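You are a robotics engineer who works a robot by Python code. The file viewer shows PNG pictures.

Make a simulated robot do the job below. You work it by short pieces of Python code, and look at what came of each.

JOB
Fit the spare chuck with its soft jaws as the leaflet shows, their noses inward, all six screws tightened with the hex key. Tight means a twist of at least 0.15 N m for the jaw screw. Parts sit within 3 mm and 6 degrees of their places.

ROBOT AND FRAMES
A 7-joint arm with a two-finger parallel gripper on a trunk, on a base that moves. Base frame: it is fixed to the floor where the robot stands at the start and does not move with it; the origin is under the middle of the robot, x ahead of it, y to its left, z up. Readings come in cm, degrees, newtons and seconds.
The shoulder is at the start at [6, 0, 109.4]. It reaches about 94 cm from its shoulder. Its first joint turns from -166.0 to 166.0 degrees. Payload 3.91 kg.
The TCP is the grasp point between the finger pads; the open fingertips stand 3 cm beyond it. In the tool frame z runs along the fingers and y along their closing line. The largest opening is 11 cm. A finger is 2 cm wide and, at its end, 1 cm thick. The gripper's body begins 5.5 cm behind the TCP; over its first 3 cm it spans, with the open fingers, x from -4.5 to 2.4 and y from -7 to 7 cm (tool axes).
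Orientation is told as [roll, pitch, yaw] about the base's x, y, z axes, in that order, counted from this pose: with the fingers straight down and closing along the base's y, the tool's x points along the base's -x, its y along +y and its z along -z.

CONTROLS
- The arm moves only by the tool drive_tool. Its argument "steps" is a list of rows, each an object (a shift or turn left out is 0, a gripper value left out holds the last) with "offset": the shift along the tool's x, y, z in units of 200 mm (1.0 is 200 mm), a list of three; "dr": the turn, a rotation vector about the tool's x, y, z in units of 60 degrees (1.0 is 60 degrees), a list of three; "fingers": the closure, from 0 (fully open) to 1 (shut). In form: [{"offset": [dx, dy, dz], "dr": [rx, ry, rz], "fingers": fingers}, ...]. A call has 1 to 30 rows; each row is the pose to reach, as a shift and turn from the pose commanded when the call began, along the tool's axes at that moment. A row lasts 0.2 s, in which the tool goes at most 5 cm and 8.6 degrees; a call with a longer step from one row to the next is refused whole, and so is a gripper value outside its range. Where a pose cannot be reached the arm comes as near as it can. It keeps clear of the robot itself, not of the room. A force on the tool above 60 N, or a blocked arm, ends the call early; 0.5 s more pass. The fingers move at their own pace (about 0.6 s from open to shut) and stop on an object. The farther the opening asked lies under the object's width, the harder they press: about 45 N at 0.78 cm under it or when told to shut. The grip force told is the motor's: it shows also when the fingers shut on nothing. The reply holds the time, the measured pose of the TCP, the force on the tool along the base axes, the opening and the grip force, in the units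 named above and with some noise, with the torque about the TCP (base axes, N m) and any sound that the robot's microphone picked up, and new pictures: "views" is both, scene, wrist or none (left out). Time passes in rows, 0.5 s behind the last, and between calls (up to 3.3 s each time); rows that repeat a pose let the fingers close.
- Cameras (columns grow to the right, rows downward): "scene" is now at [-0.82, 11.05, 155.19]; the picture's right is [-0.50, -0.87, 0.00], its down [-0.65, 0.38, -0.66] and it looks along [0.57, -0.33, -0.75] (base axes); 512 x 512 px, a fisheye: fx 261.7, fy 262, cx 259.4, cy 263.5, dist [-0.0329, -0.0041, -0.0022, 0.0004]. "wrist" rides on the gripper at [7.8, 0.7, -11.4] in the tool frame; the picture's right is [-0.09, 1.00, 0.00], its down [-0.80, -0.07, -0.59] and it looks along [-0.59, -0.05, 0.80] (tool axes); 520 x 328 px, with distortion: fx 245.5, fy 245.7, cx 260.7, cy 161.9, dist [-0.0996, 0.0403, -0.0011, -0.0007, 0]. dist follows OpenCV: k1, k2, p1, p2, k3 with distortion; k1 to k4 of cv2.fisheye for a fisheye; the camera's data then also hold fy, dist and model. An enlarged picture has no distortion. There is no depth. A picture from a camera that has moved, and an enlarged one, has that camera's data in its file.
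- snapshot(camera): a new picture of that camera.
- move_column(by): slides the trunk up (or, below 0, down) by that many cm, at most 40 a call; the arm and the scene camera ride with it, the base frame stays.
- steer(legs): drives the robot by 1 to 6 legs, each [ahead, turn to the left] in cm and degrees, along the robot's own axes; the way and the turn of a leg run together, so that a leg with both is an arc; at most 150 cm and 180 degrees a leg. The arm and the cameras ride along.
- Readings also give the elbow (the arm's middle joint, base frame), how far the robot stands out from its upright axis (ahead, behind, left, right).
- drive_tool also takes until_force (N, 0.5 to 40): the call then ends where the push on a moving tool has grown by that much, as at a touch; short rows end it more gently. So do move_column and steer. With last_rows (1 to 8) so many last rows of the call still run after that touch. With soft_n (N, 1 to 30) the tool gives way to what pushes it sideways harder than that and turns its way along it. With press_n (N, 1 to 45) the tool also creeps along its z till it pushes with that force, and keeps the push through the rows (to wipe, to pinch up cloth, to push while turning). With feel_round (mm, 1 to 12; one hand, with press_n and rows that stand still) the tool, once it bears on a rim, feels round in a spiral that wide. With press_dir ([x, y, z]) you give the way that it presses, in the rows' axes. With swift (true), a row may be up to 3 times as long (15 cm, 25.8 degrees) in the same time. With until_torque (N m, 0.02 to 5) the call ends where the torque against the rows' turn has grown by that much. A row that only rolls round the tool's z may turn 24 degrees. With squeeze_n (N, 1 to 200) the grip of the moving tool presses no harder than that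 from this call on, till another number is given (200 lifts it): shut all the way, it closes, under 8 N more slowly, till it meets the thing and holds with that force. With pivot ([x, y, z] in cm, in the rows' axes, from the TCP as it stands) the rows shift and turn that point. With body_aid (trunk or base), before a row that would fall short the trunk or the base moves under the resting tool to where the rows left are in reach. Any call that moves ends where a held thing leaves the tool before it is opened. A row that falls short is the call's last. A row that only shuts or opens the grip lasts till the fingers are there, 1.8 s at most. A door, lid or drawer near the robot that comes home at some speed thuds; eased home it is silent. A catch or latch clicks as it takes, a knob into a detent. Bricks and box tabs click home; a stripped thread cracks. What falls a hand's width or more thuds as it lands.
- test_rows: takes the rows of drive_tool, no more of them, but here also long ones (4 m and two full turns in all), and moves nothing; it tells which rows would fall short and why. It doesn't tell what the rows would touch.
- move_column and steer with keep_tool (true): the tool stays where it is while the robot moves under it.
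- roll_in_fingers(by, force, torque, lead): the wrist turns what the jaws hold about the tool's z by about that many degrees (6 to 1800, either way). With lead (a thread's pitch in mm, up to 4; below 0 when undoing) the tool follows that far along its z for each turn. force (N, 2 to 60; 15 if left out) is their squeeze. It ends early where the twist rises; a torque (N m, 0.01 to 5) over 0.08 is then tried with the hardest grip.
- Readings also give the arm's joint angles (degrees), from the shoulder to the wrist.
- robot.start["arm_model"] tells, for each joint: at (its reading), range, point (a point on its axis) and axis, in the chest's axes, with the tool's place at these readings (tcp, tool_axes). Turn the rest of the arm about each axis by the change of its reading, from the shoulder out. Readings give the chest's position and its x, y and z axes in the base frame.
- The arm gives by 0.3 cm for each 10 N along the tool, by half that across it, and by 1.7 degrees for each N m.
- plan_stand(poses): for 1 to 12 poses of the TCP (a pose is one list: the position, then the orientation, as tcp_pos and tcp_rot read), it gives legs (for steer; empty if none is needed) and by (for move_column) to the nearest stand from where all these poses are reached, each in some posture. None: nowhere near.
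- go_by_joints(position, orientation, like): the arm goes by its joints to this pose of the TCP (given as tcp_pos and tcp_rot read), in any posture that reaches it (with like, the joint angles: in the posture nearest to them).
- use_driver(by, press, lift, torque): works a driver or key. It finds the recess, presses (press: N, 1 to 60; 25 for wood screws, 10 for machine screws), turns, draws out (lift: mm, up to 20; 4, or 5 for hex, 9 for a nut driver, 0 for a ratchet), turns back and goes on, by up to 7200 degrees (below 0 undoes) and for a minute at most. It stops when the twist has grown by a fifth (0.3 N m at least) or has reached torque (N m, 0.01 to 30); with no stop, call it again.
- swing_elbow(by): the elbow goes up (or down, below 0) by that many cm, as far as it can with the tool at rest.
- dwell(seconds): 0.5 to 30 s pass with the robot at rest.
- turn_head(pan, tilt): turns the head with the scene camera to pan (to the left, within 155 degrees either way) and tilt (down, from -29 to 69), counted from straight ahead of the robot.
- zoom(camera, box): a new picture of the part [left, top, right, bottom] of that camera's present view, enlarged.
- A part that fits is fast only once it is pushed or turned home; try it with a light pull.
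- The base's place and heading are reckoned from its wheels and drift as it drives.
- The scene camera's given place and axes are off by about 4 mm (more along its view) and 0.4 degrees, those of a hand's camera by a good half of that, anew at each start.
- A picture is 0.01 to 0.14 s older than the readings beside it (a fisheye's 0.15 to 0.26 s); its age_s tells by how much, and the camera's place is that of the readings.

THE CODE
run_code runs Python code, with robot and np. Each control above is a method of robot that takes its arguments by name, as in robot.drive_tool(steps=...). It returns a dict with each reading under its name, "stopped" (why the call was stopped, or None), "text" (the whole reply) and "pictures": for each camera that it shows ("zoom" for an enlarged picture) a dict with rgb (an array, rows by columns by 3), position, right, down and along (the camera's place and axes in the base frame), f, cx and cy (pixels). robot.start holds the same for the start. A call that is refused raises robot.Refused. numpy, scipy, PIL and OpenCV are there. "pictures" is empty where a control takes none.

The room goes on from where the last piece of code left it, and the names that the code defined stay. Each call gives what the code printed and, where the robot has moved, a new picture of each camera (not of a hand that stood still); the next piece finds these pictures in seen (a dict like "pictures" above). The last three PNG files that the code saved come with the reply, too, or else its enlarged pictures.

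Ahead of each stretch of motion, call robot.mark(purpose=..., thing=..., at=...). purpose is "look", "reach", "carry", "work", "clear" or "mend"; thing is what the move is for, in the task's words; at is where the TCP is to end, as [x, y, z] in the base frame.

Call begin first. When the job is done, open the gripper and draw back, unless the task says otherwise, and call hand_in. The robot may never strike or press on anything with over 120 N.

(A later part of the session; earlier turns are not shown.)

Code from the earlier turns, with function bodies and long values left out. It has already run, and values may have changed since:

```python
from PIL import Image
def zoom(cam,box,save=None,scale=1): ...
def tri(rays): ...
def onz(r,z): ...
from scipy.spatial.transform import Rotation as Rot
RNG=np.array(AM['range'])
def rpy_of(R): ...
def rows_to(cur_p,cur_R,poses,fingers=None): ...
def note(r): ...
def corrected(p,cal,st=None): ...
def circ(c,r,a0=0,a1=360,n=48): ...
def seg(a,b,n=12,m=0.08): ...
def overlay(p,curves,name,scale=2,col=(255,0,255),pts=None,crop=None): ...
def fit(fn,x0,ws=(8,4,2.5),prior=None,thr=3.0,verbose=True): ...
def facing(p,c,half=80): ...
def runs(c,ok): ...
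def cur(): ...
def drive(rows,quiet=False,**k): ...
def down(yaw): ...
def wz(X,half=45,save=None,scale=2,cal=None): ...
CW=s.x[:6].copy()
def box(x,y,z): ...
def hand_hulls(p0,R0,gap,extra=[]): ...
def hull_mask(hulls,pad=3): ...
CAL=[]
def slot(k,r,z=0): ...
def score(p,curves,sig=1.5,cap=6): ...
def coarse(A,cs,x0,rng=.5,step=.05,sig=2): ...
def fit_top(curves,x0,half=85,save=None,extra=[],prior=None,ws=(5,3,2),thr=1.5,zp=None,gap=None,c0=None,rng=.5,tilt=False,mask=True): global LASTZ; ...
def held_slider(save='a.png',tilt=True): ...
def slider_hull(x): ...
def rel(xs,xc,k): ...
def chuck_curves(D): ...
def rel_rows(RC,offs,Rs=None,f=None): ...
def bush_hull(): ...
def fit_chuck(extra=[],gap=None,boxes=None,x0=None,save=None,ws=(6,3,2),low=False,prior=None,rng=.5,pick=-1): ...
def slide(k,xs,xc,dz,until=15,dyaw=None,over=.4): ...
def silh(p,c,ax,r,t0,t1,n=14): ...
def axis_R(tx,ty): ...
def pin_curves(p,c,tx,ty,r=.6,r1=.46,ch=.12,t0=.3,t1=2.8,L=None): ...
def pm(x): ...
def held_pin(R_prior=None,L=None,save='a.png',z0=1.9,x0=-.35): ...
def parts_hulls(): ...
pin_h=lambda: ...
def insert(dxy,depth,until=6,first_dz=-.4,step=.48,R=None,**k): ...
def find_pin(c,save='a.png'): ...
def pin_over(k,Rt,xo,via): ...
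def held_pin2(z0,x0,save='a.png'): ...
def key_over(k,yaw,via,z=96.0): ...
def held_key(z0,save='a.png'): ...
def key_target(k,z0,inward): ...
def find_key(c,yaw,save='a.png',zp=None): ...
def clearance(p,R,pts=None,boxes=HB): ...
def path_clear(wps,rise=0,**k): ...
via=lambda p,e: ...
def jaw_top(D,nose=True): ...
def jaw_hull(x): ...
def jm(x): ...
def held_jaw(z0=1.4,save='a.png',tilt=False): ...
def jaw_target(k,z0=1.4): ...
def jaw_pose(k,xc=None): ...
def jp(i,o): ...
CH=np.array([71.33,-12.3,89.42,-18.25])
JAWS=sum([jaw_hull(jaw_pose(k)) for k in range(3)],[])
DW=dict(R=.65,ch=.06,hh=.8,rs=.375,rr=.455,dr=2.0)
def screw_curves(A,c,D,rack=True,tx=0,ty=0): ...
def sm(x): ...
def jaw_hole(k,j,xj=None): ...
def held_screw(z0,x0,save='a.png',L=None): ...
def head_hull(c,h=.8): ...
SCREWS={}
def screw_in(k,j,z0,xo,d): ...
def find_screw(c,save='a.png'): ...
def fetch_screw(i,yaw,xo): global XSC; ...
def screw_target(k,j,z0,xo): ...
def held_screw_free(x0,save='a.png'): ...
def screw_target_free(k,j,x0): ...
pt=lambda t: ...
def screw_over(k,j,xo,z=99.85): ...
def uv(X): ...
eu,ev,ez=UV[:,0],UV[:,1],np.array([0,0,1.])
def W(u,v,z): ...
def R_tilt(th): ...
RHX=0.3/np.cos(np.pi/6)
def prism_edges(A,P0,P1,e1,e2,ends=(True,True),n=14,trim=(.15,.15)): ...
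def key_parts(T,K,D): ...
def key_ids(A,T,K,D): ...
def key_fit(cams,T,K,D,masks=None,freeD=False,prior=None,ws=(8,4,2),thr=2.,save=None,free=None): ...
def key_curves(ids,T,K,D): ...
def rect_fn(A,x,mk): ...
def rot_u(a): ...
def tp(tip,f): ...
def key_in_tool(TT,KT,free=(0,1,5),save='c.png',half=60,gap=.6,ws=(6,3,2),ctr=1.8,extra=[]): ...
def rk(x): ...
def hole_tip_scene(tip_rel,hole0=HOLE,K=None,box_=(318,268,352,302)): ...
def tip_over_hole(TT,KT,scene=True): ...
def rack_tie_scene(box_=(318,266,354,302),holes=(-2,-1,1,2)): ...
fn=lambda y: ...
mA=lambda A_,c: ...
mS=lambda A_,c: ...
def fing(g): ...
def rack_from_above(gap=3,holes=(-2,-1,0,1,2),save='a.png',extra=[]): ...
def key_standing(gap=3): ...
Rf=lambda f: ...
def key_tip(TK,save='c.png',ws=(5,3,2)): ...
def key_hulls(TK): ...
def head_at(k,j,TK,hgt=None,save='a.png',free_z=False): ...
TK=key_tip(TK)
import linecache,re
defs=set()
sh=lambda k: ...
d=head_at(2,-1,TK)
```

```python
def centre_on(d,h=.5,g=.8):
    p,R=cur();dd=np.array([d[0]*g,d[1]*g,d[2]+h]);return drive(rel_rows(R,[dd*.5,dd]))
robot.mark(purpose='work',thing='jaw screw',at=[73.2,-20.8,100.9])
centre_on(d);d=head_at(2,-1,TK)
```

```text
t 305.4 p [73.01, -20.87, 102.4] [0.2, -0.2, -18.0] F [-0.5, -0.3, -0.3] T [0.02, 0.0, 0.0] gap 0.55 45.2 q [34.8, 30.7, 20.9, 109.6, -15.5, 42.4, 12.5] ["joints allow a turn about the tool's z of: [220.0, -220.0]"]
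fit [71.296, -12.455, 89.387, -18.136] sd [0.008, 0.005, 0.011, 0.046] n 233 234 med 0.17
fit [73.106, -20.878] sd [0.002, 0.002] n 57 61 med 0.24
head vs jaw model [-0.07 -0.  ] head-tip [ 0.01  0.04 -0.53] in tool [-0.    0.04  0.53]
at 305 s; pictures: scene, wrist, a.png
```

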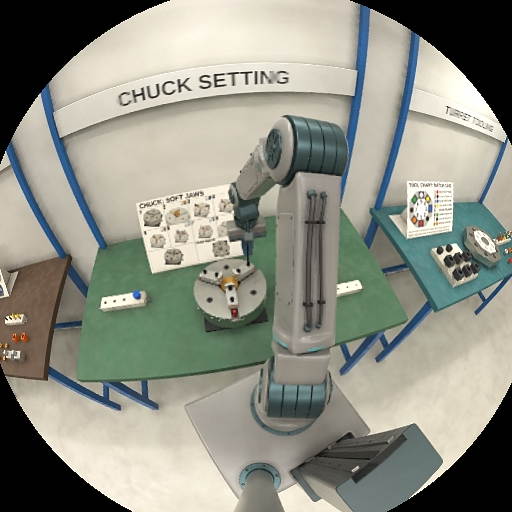

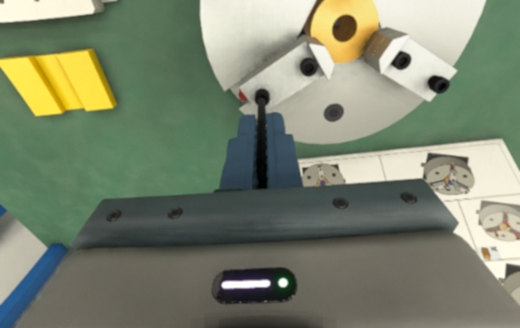

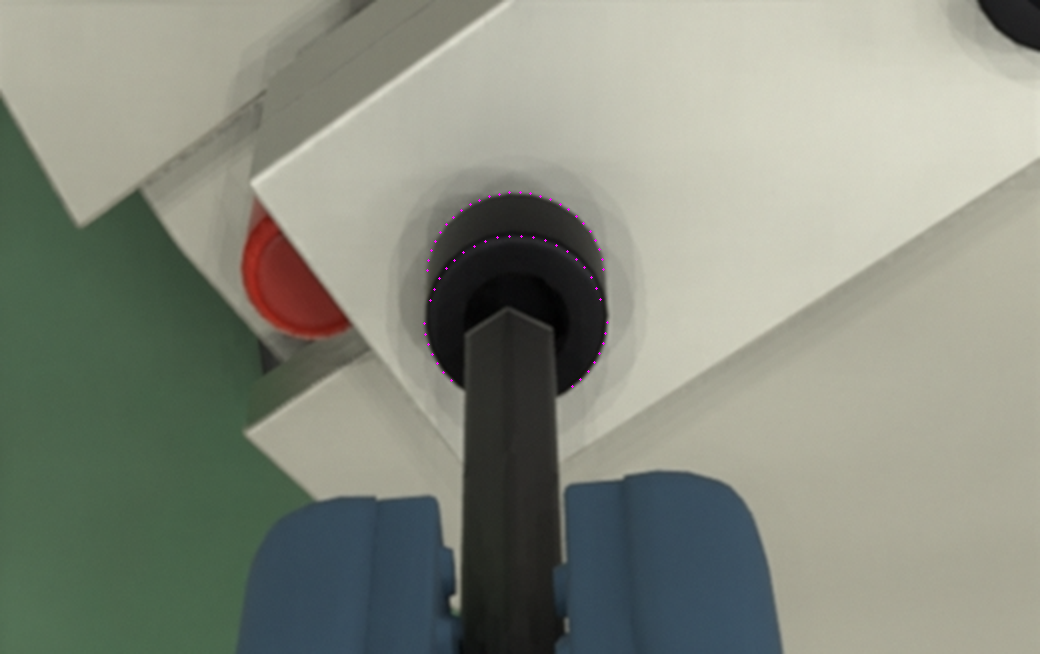

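```python
r=note(robot.use_driver(by=3600,press=10,lift=5,torque=0.27));print(r['text'])
p,R=cur();print(p,rpy_of(R),'tip',p+R@TK);z=wz(p+R@TK,44,'a.png');zoom('scene',[225,245,268,288],'b.png');
```

```text
clock: 367.3
tcp_pos: [72.87, -20.68, 101.85]
tcp_rot: [0.3, 1.2, 146.1]
force: [0.2, 0.8, -0.3]
wrist_torque: [-0.01, 0.01, -0.03]
finger_gap: 0.55
grasp_force: 44.6
joint angles: [-14.3, 35.8, -41.6, 111.0, 32.7, 44.4, 167.9]
elbow: [52.07, -2.15, 144.54]
trunk travel left (down, up): [-59.9, 1.1]
robot x, y, heading: [21.87, -5.53, -0.4]
stands out: [59.6, 25.5, 25.8, 25.8]
chest position: [21.72, -5.65, 115.52]
chest axes: [[1.0, -0.0048, 0.0], [0.0048, 1.0, -0.0001], [0.0, 0.0001, 1.0]]
head pan, tilt: [-30.0, 48.9]
turned: 290.0
[ 72.9  -20.56 101.96] [  0.35   1.15 146.17] tip [ 72.99 -20.63  94.65]
at 367 s; pictures: scene, wrist, a.png, b.png
```

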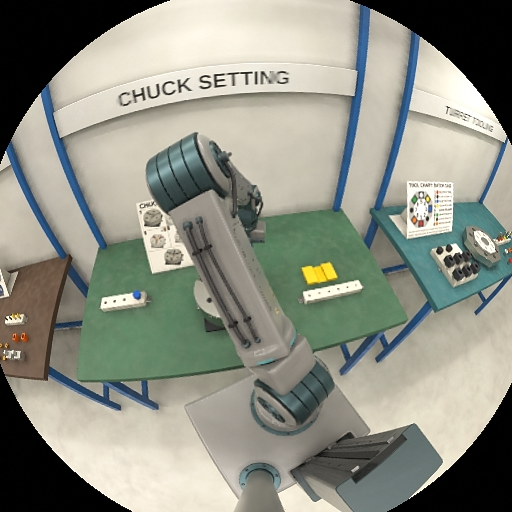

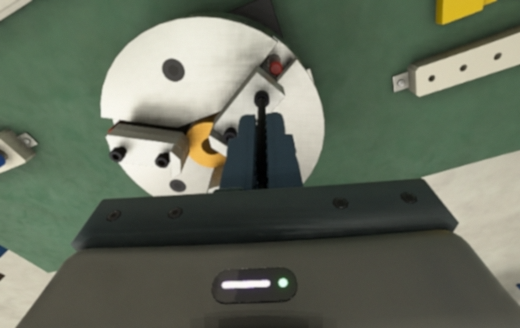

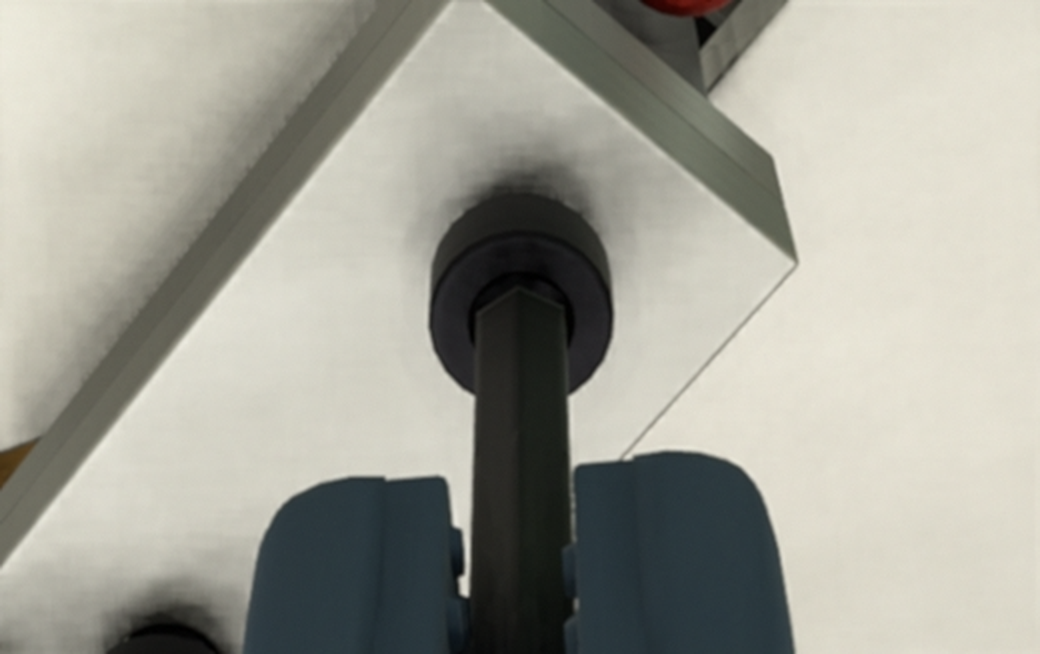

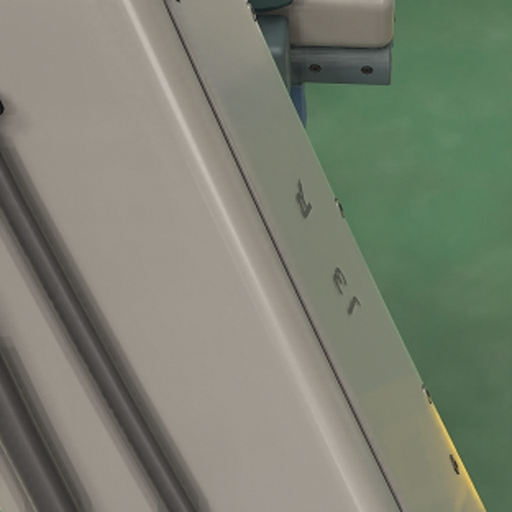

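```python
print(RNG)
TK=key_tip(TK,save=None);print(TK)
p,R=cur();z=wz(p+R@TK,26);im=np.clip((z['rgb']/255.)**.5*1.9,0,1);Image.fromarray((im*255).astype('uint8')).resize((1040,656),Image.LANCZOS).save('b.png')
def head_height(k,j,TK,save='a.png',h0=None):
    "height of the head's top over the jaw, from the jaw's own edges in the same picture"
    p,R=cur();kh=key_hulls(TK);hs=[head_hull(jaw_hole(*kj)+[0,0,1.6]) for kj in SCREWS]
    xc=fit_chuck(parts_hulls()+JAWS+kh+hs,boxes=([130,0,390,164],[260,0,520,164],[0,0,260,164],[80,60,300,199]))
    c=jaw_hole(k,j,jaw_pose(k,xc))+[0,0,SCREWS[(k,j)] if h0 is None else h0]
    z=wz(c,44);A=corrected(z,CW);mk=hull_mask(hand_hulls(p,R,.55,kh),pad=2)
    def cs(x):
        a0,a1=facing(A,x,75);return screw_curves(A,x,DW,False)[:2]+[circ(np.array(x)-[0,0,.03],.62,a0,a1,20)]
    best=max((score(A,cs(c+[a,b,0]),2),a,b) for a in np.arange(-.4,.41,.04) for b in np.arange(-.4,.41,.04));c0=c+[best[1],best[2],0]
    sel=[(i,a,b) for i,q in enumerate(cs(c0)) for a,b in runs(q,mk(A,q))]
    fn=lambda y:(lambda al:[(A,[al[i][a:b] for i,a,b in sel])])(cs(y))
    y=fit(fn,c0,ws=(4,2),thr=1.0)
    if save: overlay(*fn(y)[0],save)
    v=y-A['position'];v/=np.linalg.norm(v);ax=jaw_hole(k,j,jaw_pose(k,xc))
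    X,e=tri([(A['position'],v),(ax,ez)]);print('by size',round(y[2]-ax[2],2),'by axis',round(X[2]-ax[2],2),np.round(e,2),'tip over jaw',round((p+R@TK)[2]-ax[2],2));return X[2]-ax[2]
head_height(2,-1,TK)
```

```text
[[-164.  164.]
 [ -84.  118.]
 [-147.  147.]
 [   2.  147.]
 [-164.  164.]
 [-115.  115.]
 [-172.  172.]]
fit [0.112, -0.012, 0.19] sd [0.004, 0.005, 0.196] n 44 44 med 0.42
[ 0.11 -0.01  7.31]
fit [71.179, -12.153, 89.364, -18.062] sd [0.003, 0.004, 0.009, 0.031] n 341 341 med 0.17
fit [72.963, -20.619, 94.407] sd [0.016, 0.012, 0.055] n 61 61 med 0.32
by size 1.24 by axis 1.39 [0.05 0.05] tip over jaw 1.49
at 367 s; pictures: b.png, a.png
```

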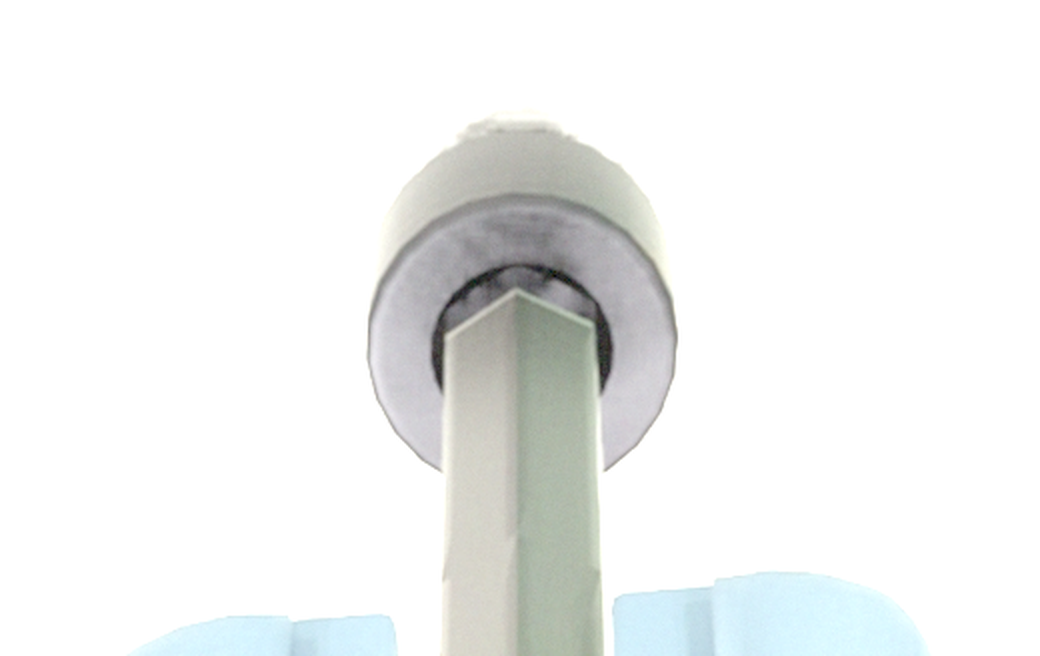

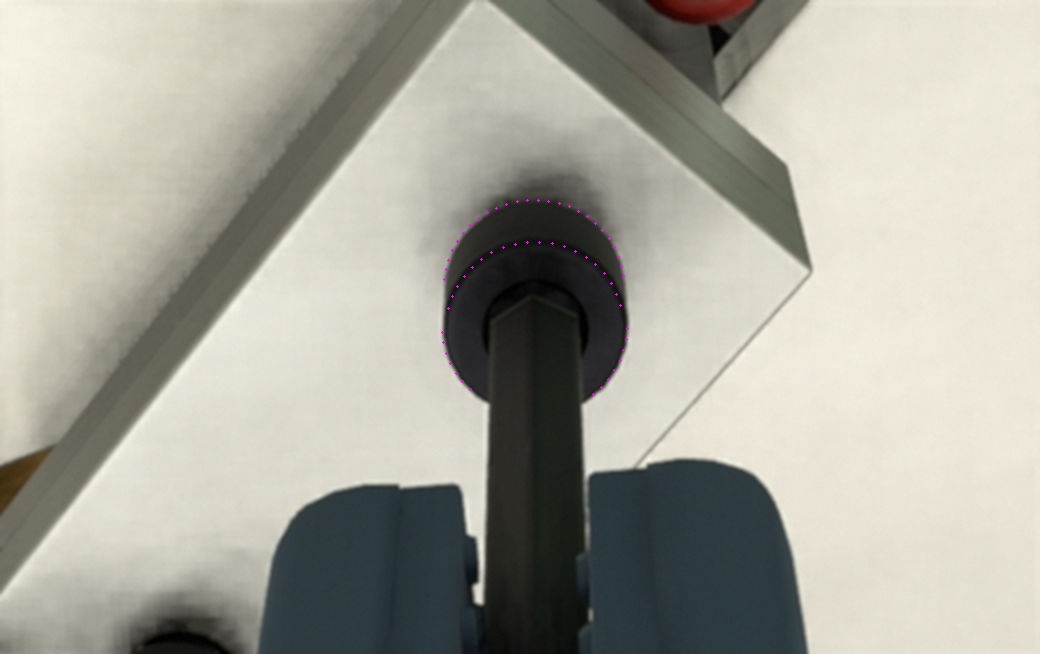

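```python
TK=np.array([-.03,-.03,7.31])
p,R=cur();tip=p+R@TK;yaw=rpy_of(R)[2];Rv=down(yaw);z0=tip[2]
rows=rows_to(p,R,[(tip-Rv@TK,Rv)]+[(tip-Rv@TK-[0,0,h],Rv) for h in(.2,.4,.6,.8,1.0)])
r=drive(rows,until_force=6)
p,R=cur();print('went down',z0-(p+R@TK)[2],(p+R@TK),rpy_of(R));z=wz(p+R@TK,30,'a.png')
```

```text
t 368.6 p [73.01, -20.65, 101.71] [0.5, 0.2, 146.1] F [-0.1, 0.8, 0.1] T [-0.02, 0.0, 0.03] gap 0.55 44.7 q [-15.5, 37.3, -43.6, 110.1, 34.5, 46.4, 166.6] ["joints allow a turn about the tool's z of: [30.0, -360.0]", "stopped in row 4: the force on the tool changed by as much as was asked; the commanded pose now lies on the row's line, as far along as the tool got"]
went down 0.29440738210098516 [ 72.91 -20.58  94.36] [  0.38   0.12 146.05]
at 369 s; pictures: scene, wrist, a.png
```

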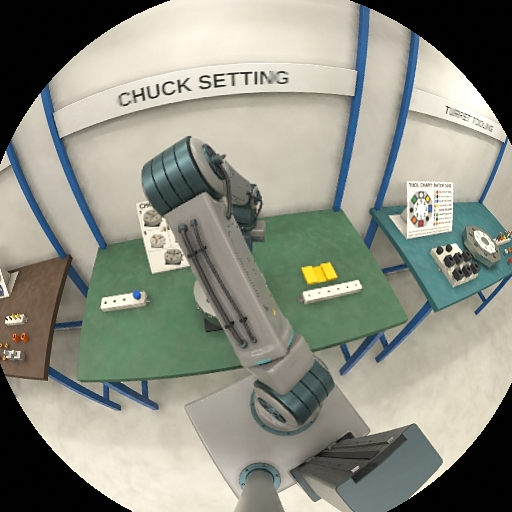

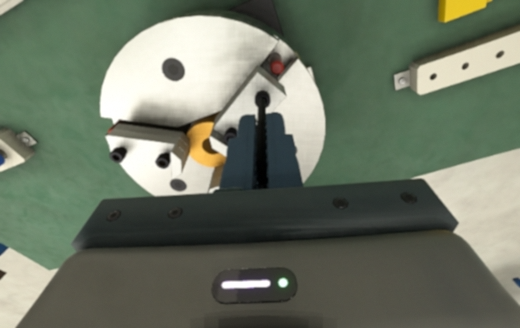

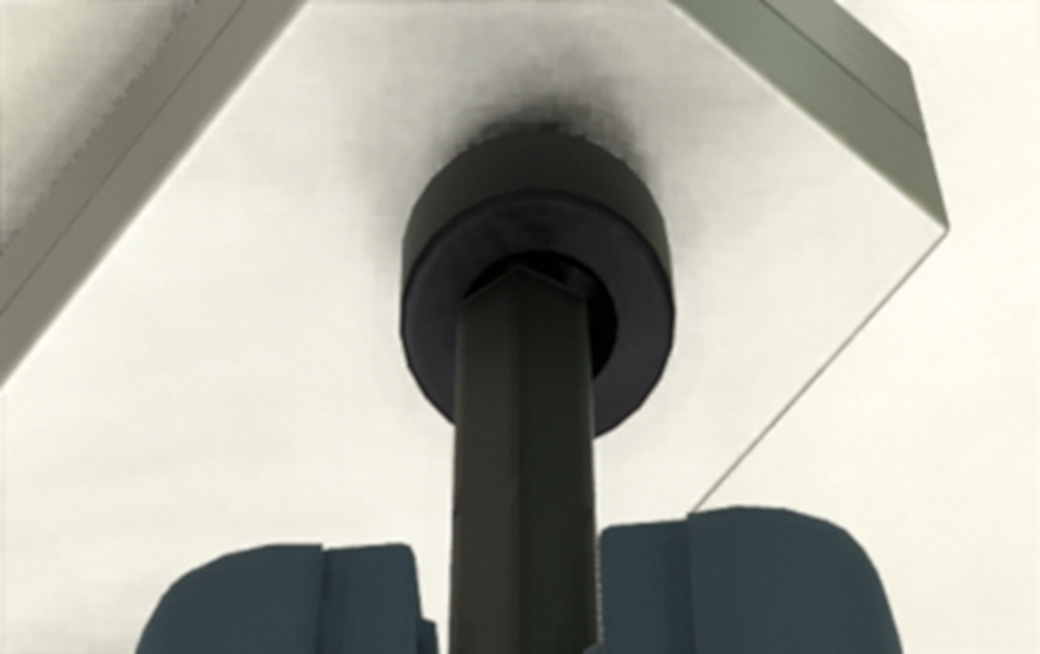

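```python
p,R=cur();z0=p[2]
rows=[dict(offset=[0,y/20,0]) for y in(.03,.06,.09,.11,.11,.11,.11)]
r=drive(rows,press_n=5)
p,R=cur();print('went down',z0-p[2],(p+R@TK),rpy_of(R));z=wz(p+R@TK,30,'a.png')
```

```text
t 370.1 p [72.93, -20.89, 101.33] [-0.1, -0.1, 146.1] F [1.3, 2.0, 4.4] T [0.11, -0.09, -0.02] gap 0.55 45.0 q [-14.4, 37.8, -42.9, 109.9, 35.4, 46.4, 165.7] ['mean force: [1.09, 1.8, 4.74]', "joints allow a turn about the tool's z of: [30.0, -360.0]"]
went down 0.3071087111944024 [ 72.97 -20.58  94.05] [ -0.13  -0.22 146.05]
at 370 s; pictures: scene, wrist, a.png
```

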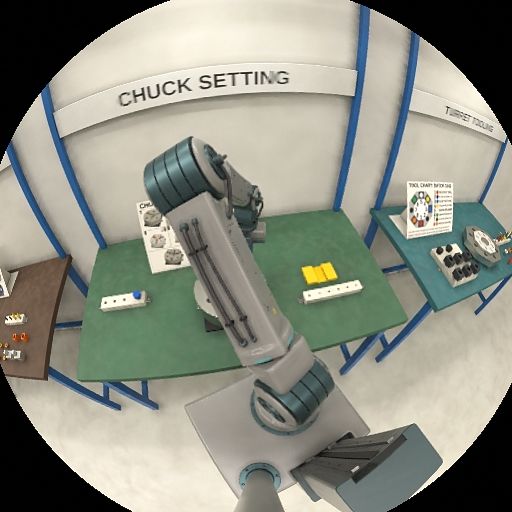

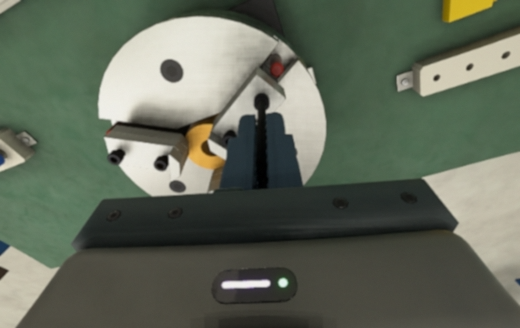

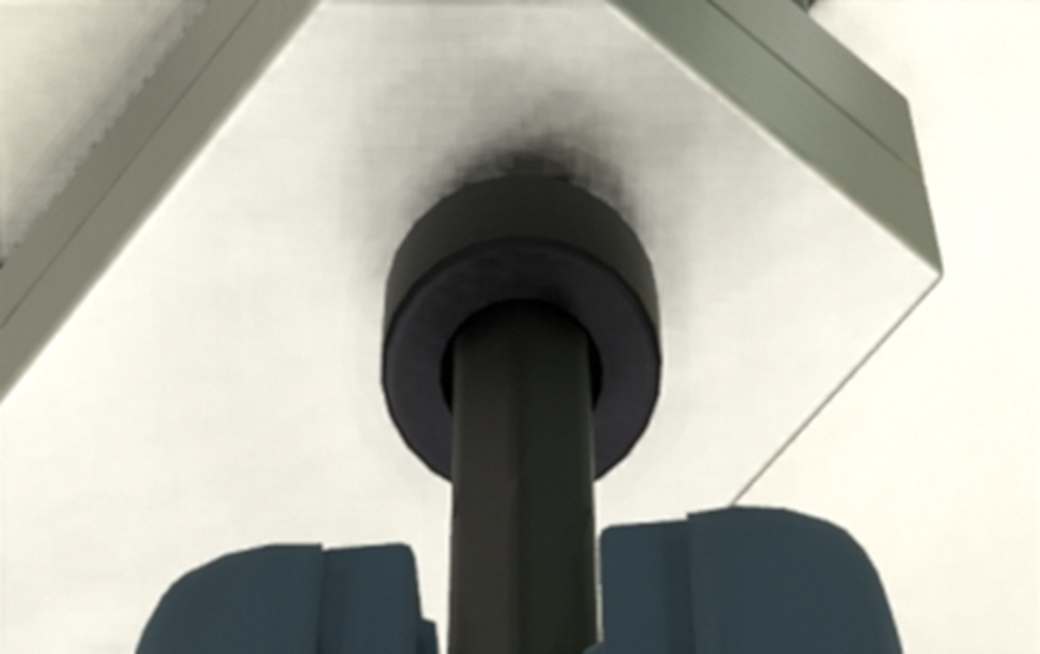

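```python
def wind_back(ang=360,lift=.85,down_=0.0,n=None,dxy=(0,0)):
    n=n or int(np.ceil(ang/23.9));rows=[dict(offset=[0,0,-lift*f/20]) for f in(.5,1)]
    for i in range(1,n+1):
        f=i/n;rows.append(dict(offset=[dxy[0]*f/20,dxy[1]*f/20,-lift/20],dr=[0,0,-ang*f/60]))
    t=robot.test_rows(steps=rows)['text']
    if 'every row is in reach' not in t: print('NOT MOVED',t);return None
    return drive(rows)
r=wind_back()
p,R=cur();print(p,rpy_of(R));z=wz(p+R@TK,30,'a.png')
```

```text
t 374.2 p [72.99, -20.77, 101.77] [0.3, 0.0, 146.3] F [-0.4, 0.1, -0.6] T [0.01, 0.0, -0.01] gap 0.55 44.9 q [49.5, 36.2, 40.7, 109.8, -32.7, 46.2, -137.2] ["joints allow a turn about the tool's z of: [360.0, -60.0]"]
[ 73.08 -20.67 102.02] [  0.25  -0.09 146.23]
at 374 s; pictures: scene, wrist, a.png
```

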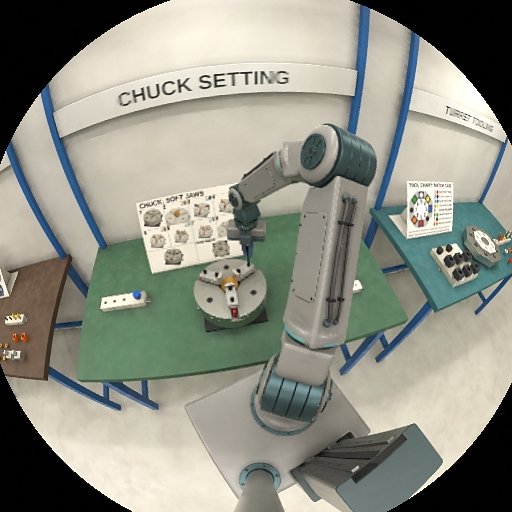

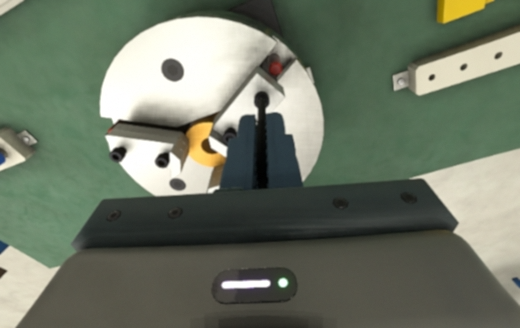

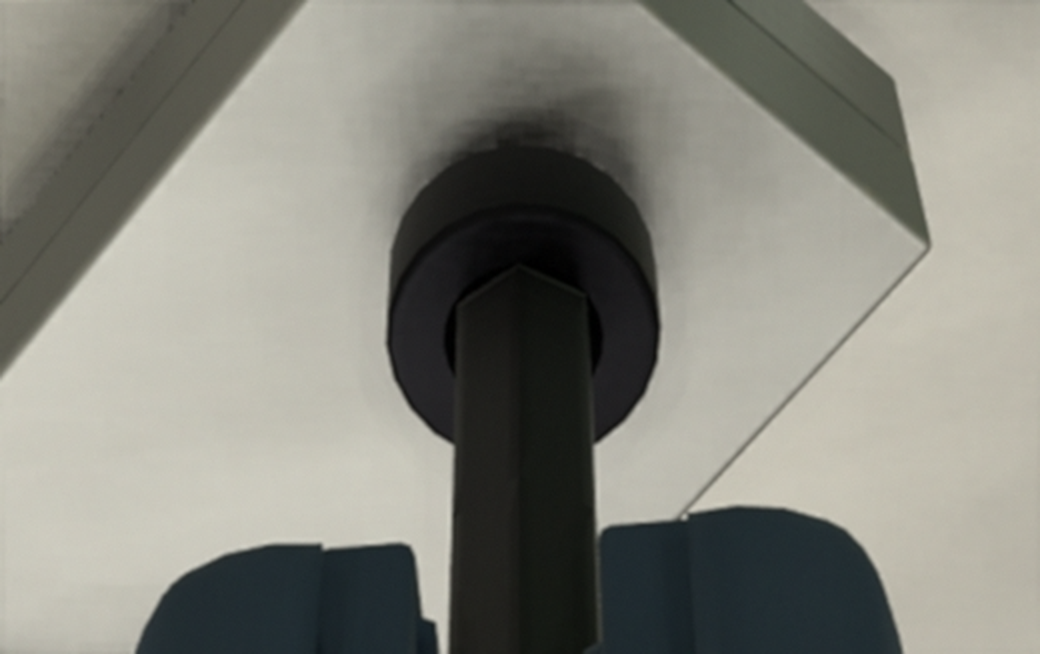

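```python
head_height(2,-1,TK,h0=1.3);zoom('scene',[236,250,258,272],'b.png',scale=2);
```

```text
fit [71.191, -12.067, 89.48, -18.129] sd [0.003, 0.004, 0.009, 0.03] n 346 348 med 0.17
fit [72.943, -20.573, 94.506] sd [0.015, 0.012, 0.049] n 59 61 med 0.17
by size 1.23 by axis 1.35 [0.07 0.07] tip over jaw 1.43
at 374 s; pictures: a.png, b.png
```

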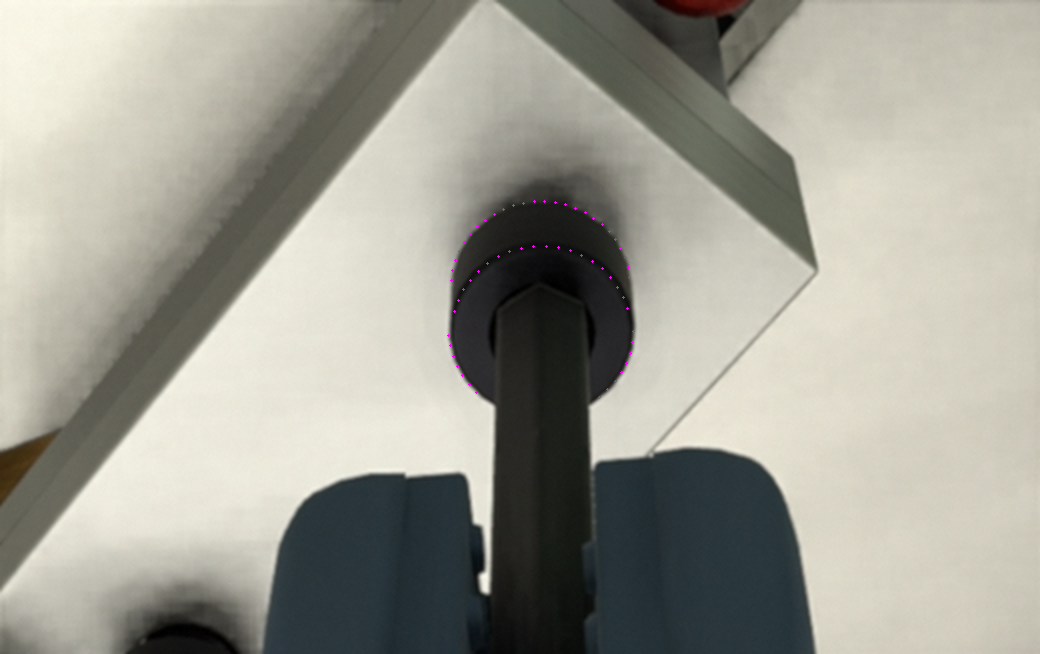

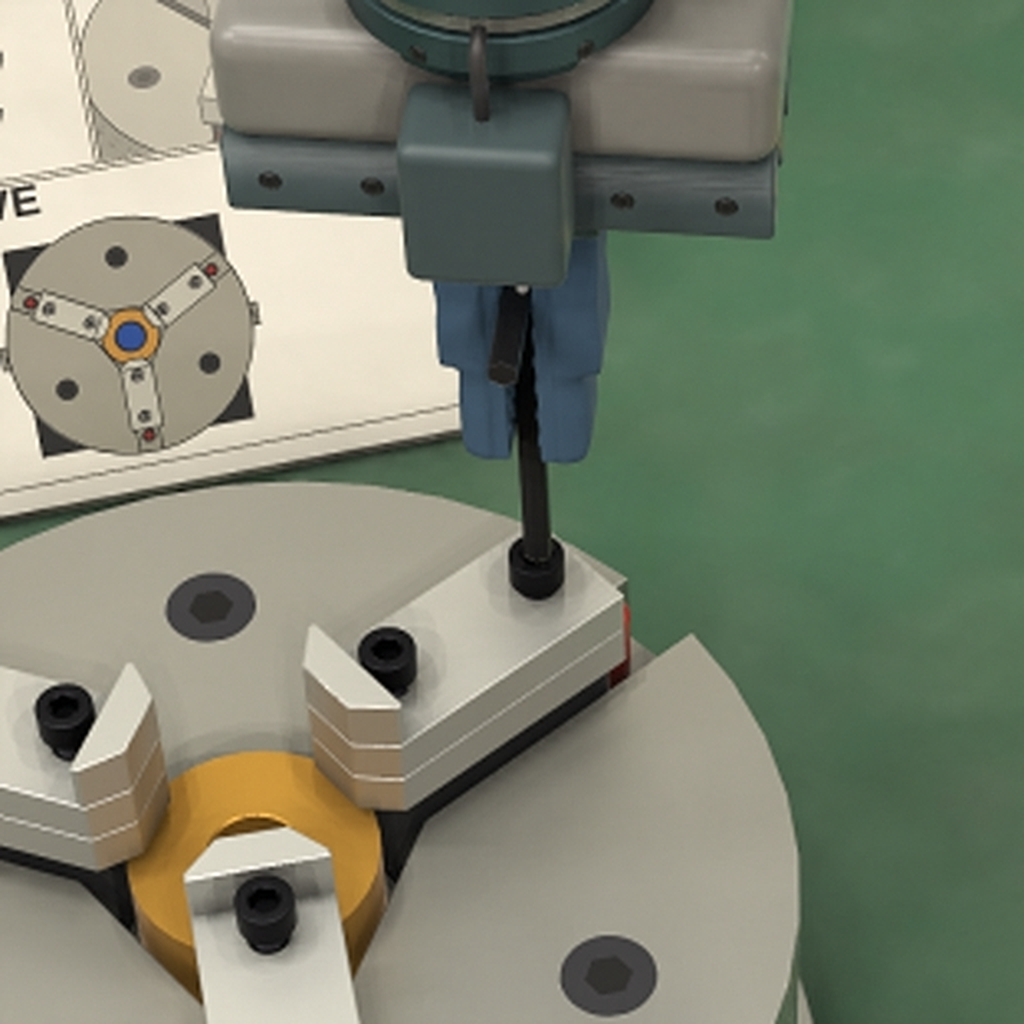

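```python
def rel_meas(k,j):
    "tip and head against the jaw, from one set of hand pictures"
    p,R=cur();kh=key_hulls(TK);hs=[head_hull(jaw_hole(*kj)+[0,0,1.6]) for kj in SCREWS]
    import io,contextlib
    with contextlib.redirect_stdout(io.StringIO()):
        xc=fit_chuck(parts_hulls()+JAWS+kh+hs,boxes=([130,0,390,164],[260,0,520,164],[0,0,260,164]),rng=.4)
        CAL.pop()
        ax=jaw_hole(k,j,jaw_pose(k,xc));c=ax+[0,0,SCREWS[(k,j)]]
        z=wz(c,44);A=corrected(z,CW);mk=hull_mask(hand_hulls(p,R,.55,kh),pad=2)
        def cs(x):
            a0,a1=facing(A,x,75);return screw_curves(A,x,DW,False)[:2]+[circ(np.array(x)-[0,0,.03],.62,a0,a1,20)]
        best=max((score(A,cs(c+[a,b,0]),2),a,b) for a in np.arange(-.32,.33,.04) for b in np.arange(-.32,.33,.04));c0=c+[best[1],best[2],0]
        sel=[(i,a,b) for i,q in enumerate(cs(c0)) for a,b in runs(q,mk(A,q))]
        fn=lambda y:(lambda al:[(A,[al[i][a:b] for i,a,b in sel])])(cs(y))
        y=fit(fn,c0,ws=(4,2),thr=1.0);overlay(*fn(y)[0],'a.png')
    tip=p+R@TK;hd=onz((A['position'],y-A['position']),c[2]);X,e=tri([(A['position'],(y-A['position'])/np.linalg.norm(y-A['position'])),(ax,ez)])
    o=dict(tip_h=tip[2]-ax[2],size_h=y[2]-ax[2],axis_h=X[2]-ax[2],d=R.T@(hd-tip),dax=R.T@(ax-tip))
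    print('tip over jaw %.2f head by size %.2f by axis %.2f'%(o['tip_h'],o['size_h'],o['axis_h']),'head-tip (tool)',o['d'],'axis-tip',o['dax'][:2],'rot',rpy_of(R));return o
SCREWS[(2,-1)]=1.28
o=rel_meas(2,-1)
def key_down(dxy,press=5,n=6):
    rows=[dict(offset=[dxy[0]*f/20,dxy[1]*f/20,0]) for f in np.minimum(np.arange(1,n+1)/3,1)]
    return drive(rows,press_n=press)
r=key_down(o['d'][:2]*.8);o2=rel_meas(2,-1)
def stroke(ang=360,step=24,press=6,tq=.25,**k):
    n=int(np.ceil(ang/step));rows=[dict(dr=[0,0,ang*(i+1)/n/60]) for i in range(n)]
    return drive(rows,press_n=press,until_torque=tq,**k)
if o2['tip_h']<1.0:
    r=stroke();o3=rel_meas(2,-1)
```

```text
tip over jaw 1.43 head by size 1.24 by axis 1.36 head-tip (tool) [-0.1  -0.    0.15] axis-tip [-0.06 -0.15] rot [  0.25  -0.09 146.23]
t 375.5 p [72.84, -20.81, 101.25] [0.3, 0.2, 146.0] F [0.3, 0.6, 4.7] T [0.0, -0.03, -0.02] gap 0.55 44.9 q [49.0, 36.6, 40.1, 110.1, -33.2, 45.3, -136.5] ['mean force: [0.28, -0.1, 1.38]', "joints allow a turn about the tool's z of: [360.0, -60.0]"]
tip over jaw 0.84 head by size 1.23 by axis 1.35 head-tip (tool) [-0.02  0.   -0.44] axis-tip [ 0.02 -0.14] rot [  0.25   0.09 145.94]
t 379.6 p [72.77, -20.82, 101.24] [0.3, 0.6, 146.0] F [2.8, -0.7, 4.8] T [-0.04, -0.15, 0.02] gap 0.55 45.0 q [-19.1, 40.4, -49.3, 110.6, 41.0, 47.8, 161.3] ["joints allow a turn about the tool's z of: [30.0, -360.0]"]
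tip over jaw 0.72 head by size 1.34 by axis 1.17 head-tip (tool) [ 0.05  0.02 -0.56] axis-tip [ 0.01 -0.14] rot [  0.24   0.45 145.95]
at 380 s; pictures: scene, wrist, a.png
```

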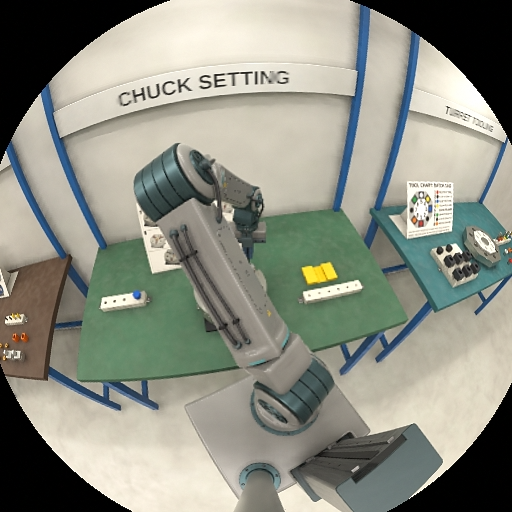

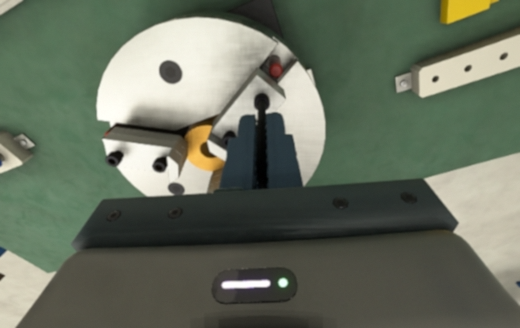

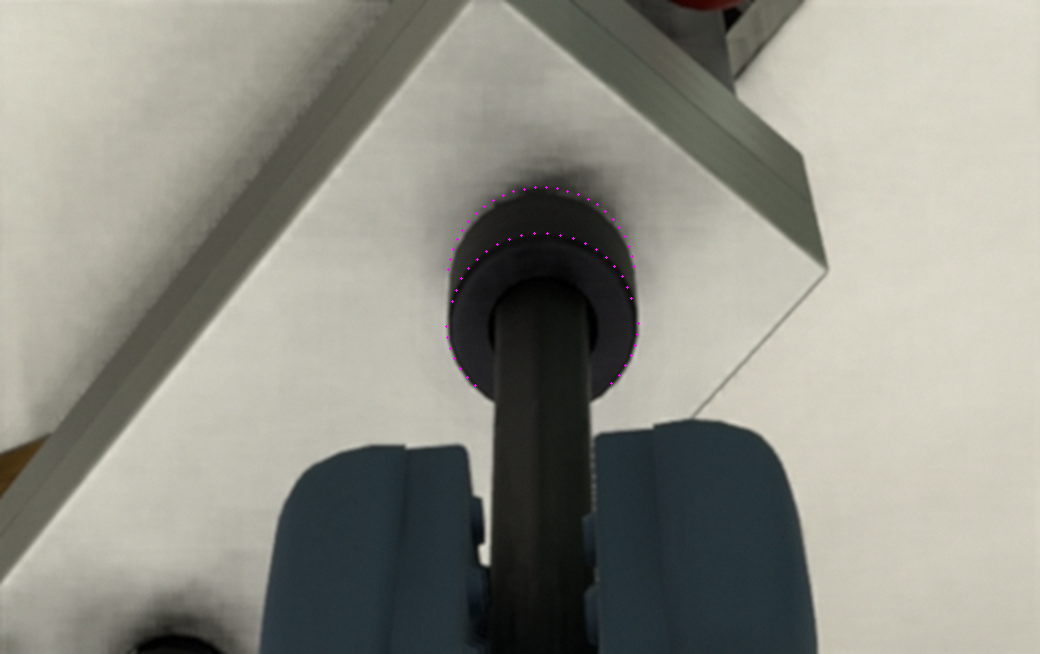

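```python
def roll_rows(angs,dxy=(0,0),lead=0):
    rows=[dict(offset=[dxy[0]*f/20,dxy[1]*f/20,0]) for f in np.minimum(np.arange(1,lead+1)/2,1)]
    return rows+[dict(offset=[dxy[0]/20,dxy[1]/20,0],dr=[0,0,a/60]) for a in angs]
def turn_again(k,j,seat,angs=np.arange(1,16)*24.,tq=.2,back=360):
    if wind_back(back,lift=1.0) is None: return None
    o=rel_meas(k,j);d=(o['dax']-seat['dax'])[:2];print('slide',d)
    d=d*.8*(np.hypot(*d)>.025)
    r=drive(roll_rows(angs,d,lead=5),press_n=6,until_torque=tq)
    o=rel_meas(k,j);SCREWS[(k,j)]=o['tip_h']+.45;o['stopped']=r['stopped'];return o
SCREWS[(2,-1)]=1.16;o=o3
o=turn_again(2,-1,o)
if o and not o['stopped'] and abs(o['tip_h']-.595)<.06: o=turn_again(2,-1,o)
```

```text
t 383.6 p [72.81, -20.85, 101.94] [0.2, 0.1, 146.0] F [-0.3, -0.2, -0.3] T [-0.02, 0.02, -0.04] gap 0.55 45.2 q [47.0, 34.6, 36.9, 110.2, -29.3, 44.8, -139.9] ["joints allow a turn about the tool's z of: [360.0, -60.0]"]
tip over jaw 1.49 head by size 1.30 by axis 1.20 head-tip (tool) [ 0.07 -0.14  0.33] axis-tip [ 0.1  -0.29] rot [  0.14   0.01 146.05]
slide [ 0.1  -0.15]
t 388.6 p [72.89, -20.78, 100.9] [0.4, 0.0, 145.7] F [-1.6, -0.7, 4.6] T [0.04, 0.06, 0.01] gap 0.55 44.6 q [-20.7, 42.3, -52.0, 110.0, 43.4, 49.9, 159.8] ["joints allow a turn about the tool's z of: [30.0, -360.0]"]
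tip over jaw 0.60 head by size 1.19 by axis 1.06 head-tip (tool) [ 0.05  0.02 -0.56] axis-tip [ 0.02 -0.14] rot [  0.3   -0.07 145.66]
t 392.8 p [72.85, -20.84, 101.9] [0.3, 0.1, 146.2] F [0.5, 1.0, -0.5] T [0.01, -0.01, -0.02] gap 0.55 45.1 q [45.1, 34.3, 34.7, 110.0, -27.8, 44.3, -141.0] ["joints allow a turn about the tool's z of: [360.0, -60.0]"]
tip over jaw 1.32 head by size 0.98 by axis 1.14 head-tip (tool) [-0.    0.02  0.27] axis-tip [ 0.05 -0.14] rot [  0.23   0.01 146.14]
slide [0.02 0.01]
t 397.4 p [72.82, -20.8, 101.01] [-0.1, 0.1, -138.9] F [-0.3, -0.9, 0.2] T [-0.03, 0.05, -0.04] gap 0.55 44.9 q [-9.6, 35.6, -36.2, 110.3, 29.9, 43.7, 95.0] ["joints allow a turn about the tool's z of: [100.0, -340.0]", 'stopped in row 19: the torque grew by the amount asked; the commanded pose is now the measured one']
tip over jaw 0.56 head by size 0.89 by axis 1.23 head-tip (tool) [ 0.02  0.04 -0.49] axis-tip [0.09 0.08] rot [   0.04   -0.09 -139.04]
at 397 s; pictures: scene, wrist, a.png
```

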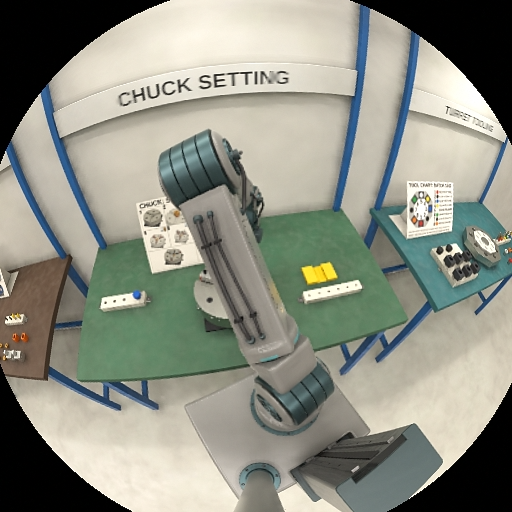

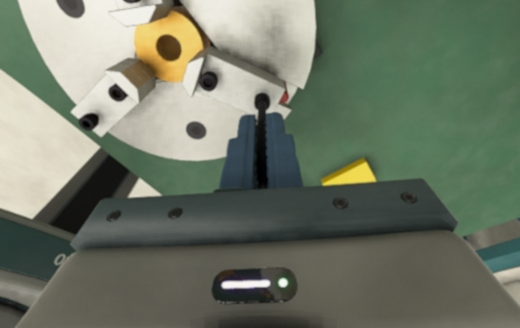

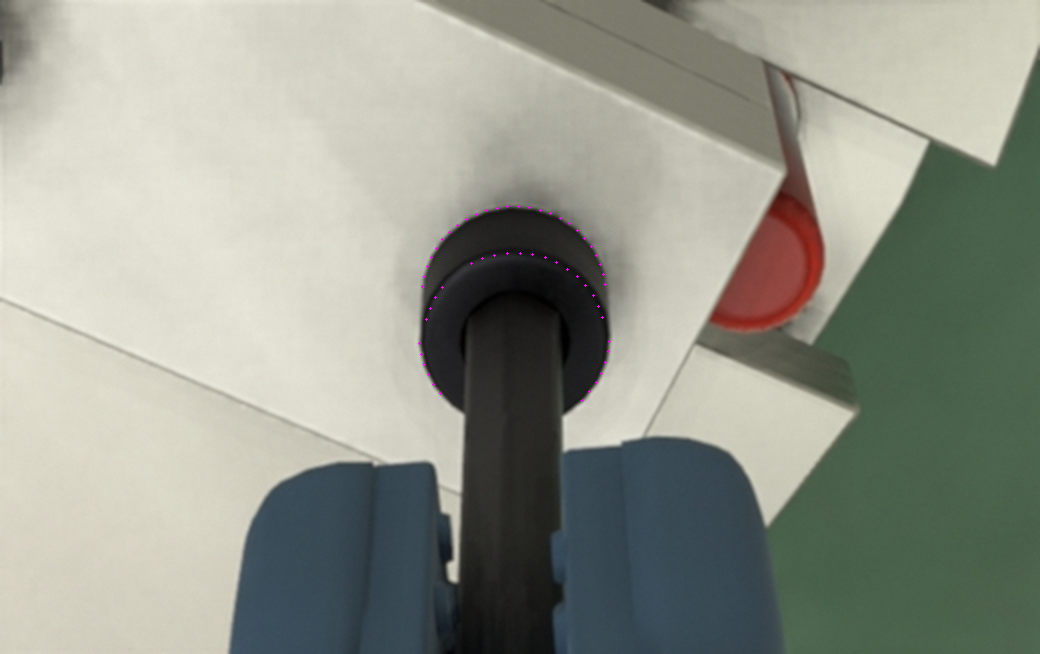

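```python
p0_,R0_=cur()
r=drive([dict()]*2+roll_rows(np.arange(1,26)*2.),press_n=6,until_torque=.25)
p,R=cur();print('turned',np.degrees(Rot.from_matrix(R0_.T@R).as_rotvec()));o=rel_meas(2,-1);zoom('scene',[236,250,258,272],'b.png',scale=2);
```

```text
t 399.6 p [72.83, -20.83, 101.0] [-0.3, -0.1, -149.3] F [-1.6, 0.8, 0.2] T [0.05, 0.1, 0.07] gap 0.55 45.2 q [-11.2, 36.6, -38.5, 110.0, 32.1, 44.9, 103.5] ["joints allow a turn about the tool's z of: [90.0, -350.0]", 'stopped in row 9: the torque grew by the amount asked; the commanded pose is now the measured one']
turned [ 0.55  0.09 10.26]
tip over jaw 0.48 head by size 0.82 by axis 1.28 head-tip (tool) [ 0.04  0.04 -0.53] axis-tip [0.16 0.04] rot [  -0.5    -0.05 -149.3 ]
at 400 s; pictures: scene, wrist, a.png, b.png
```

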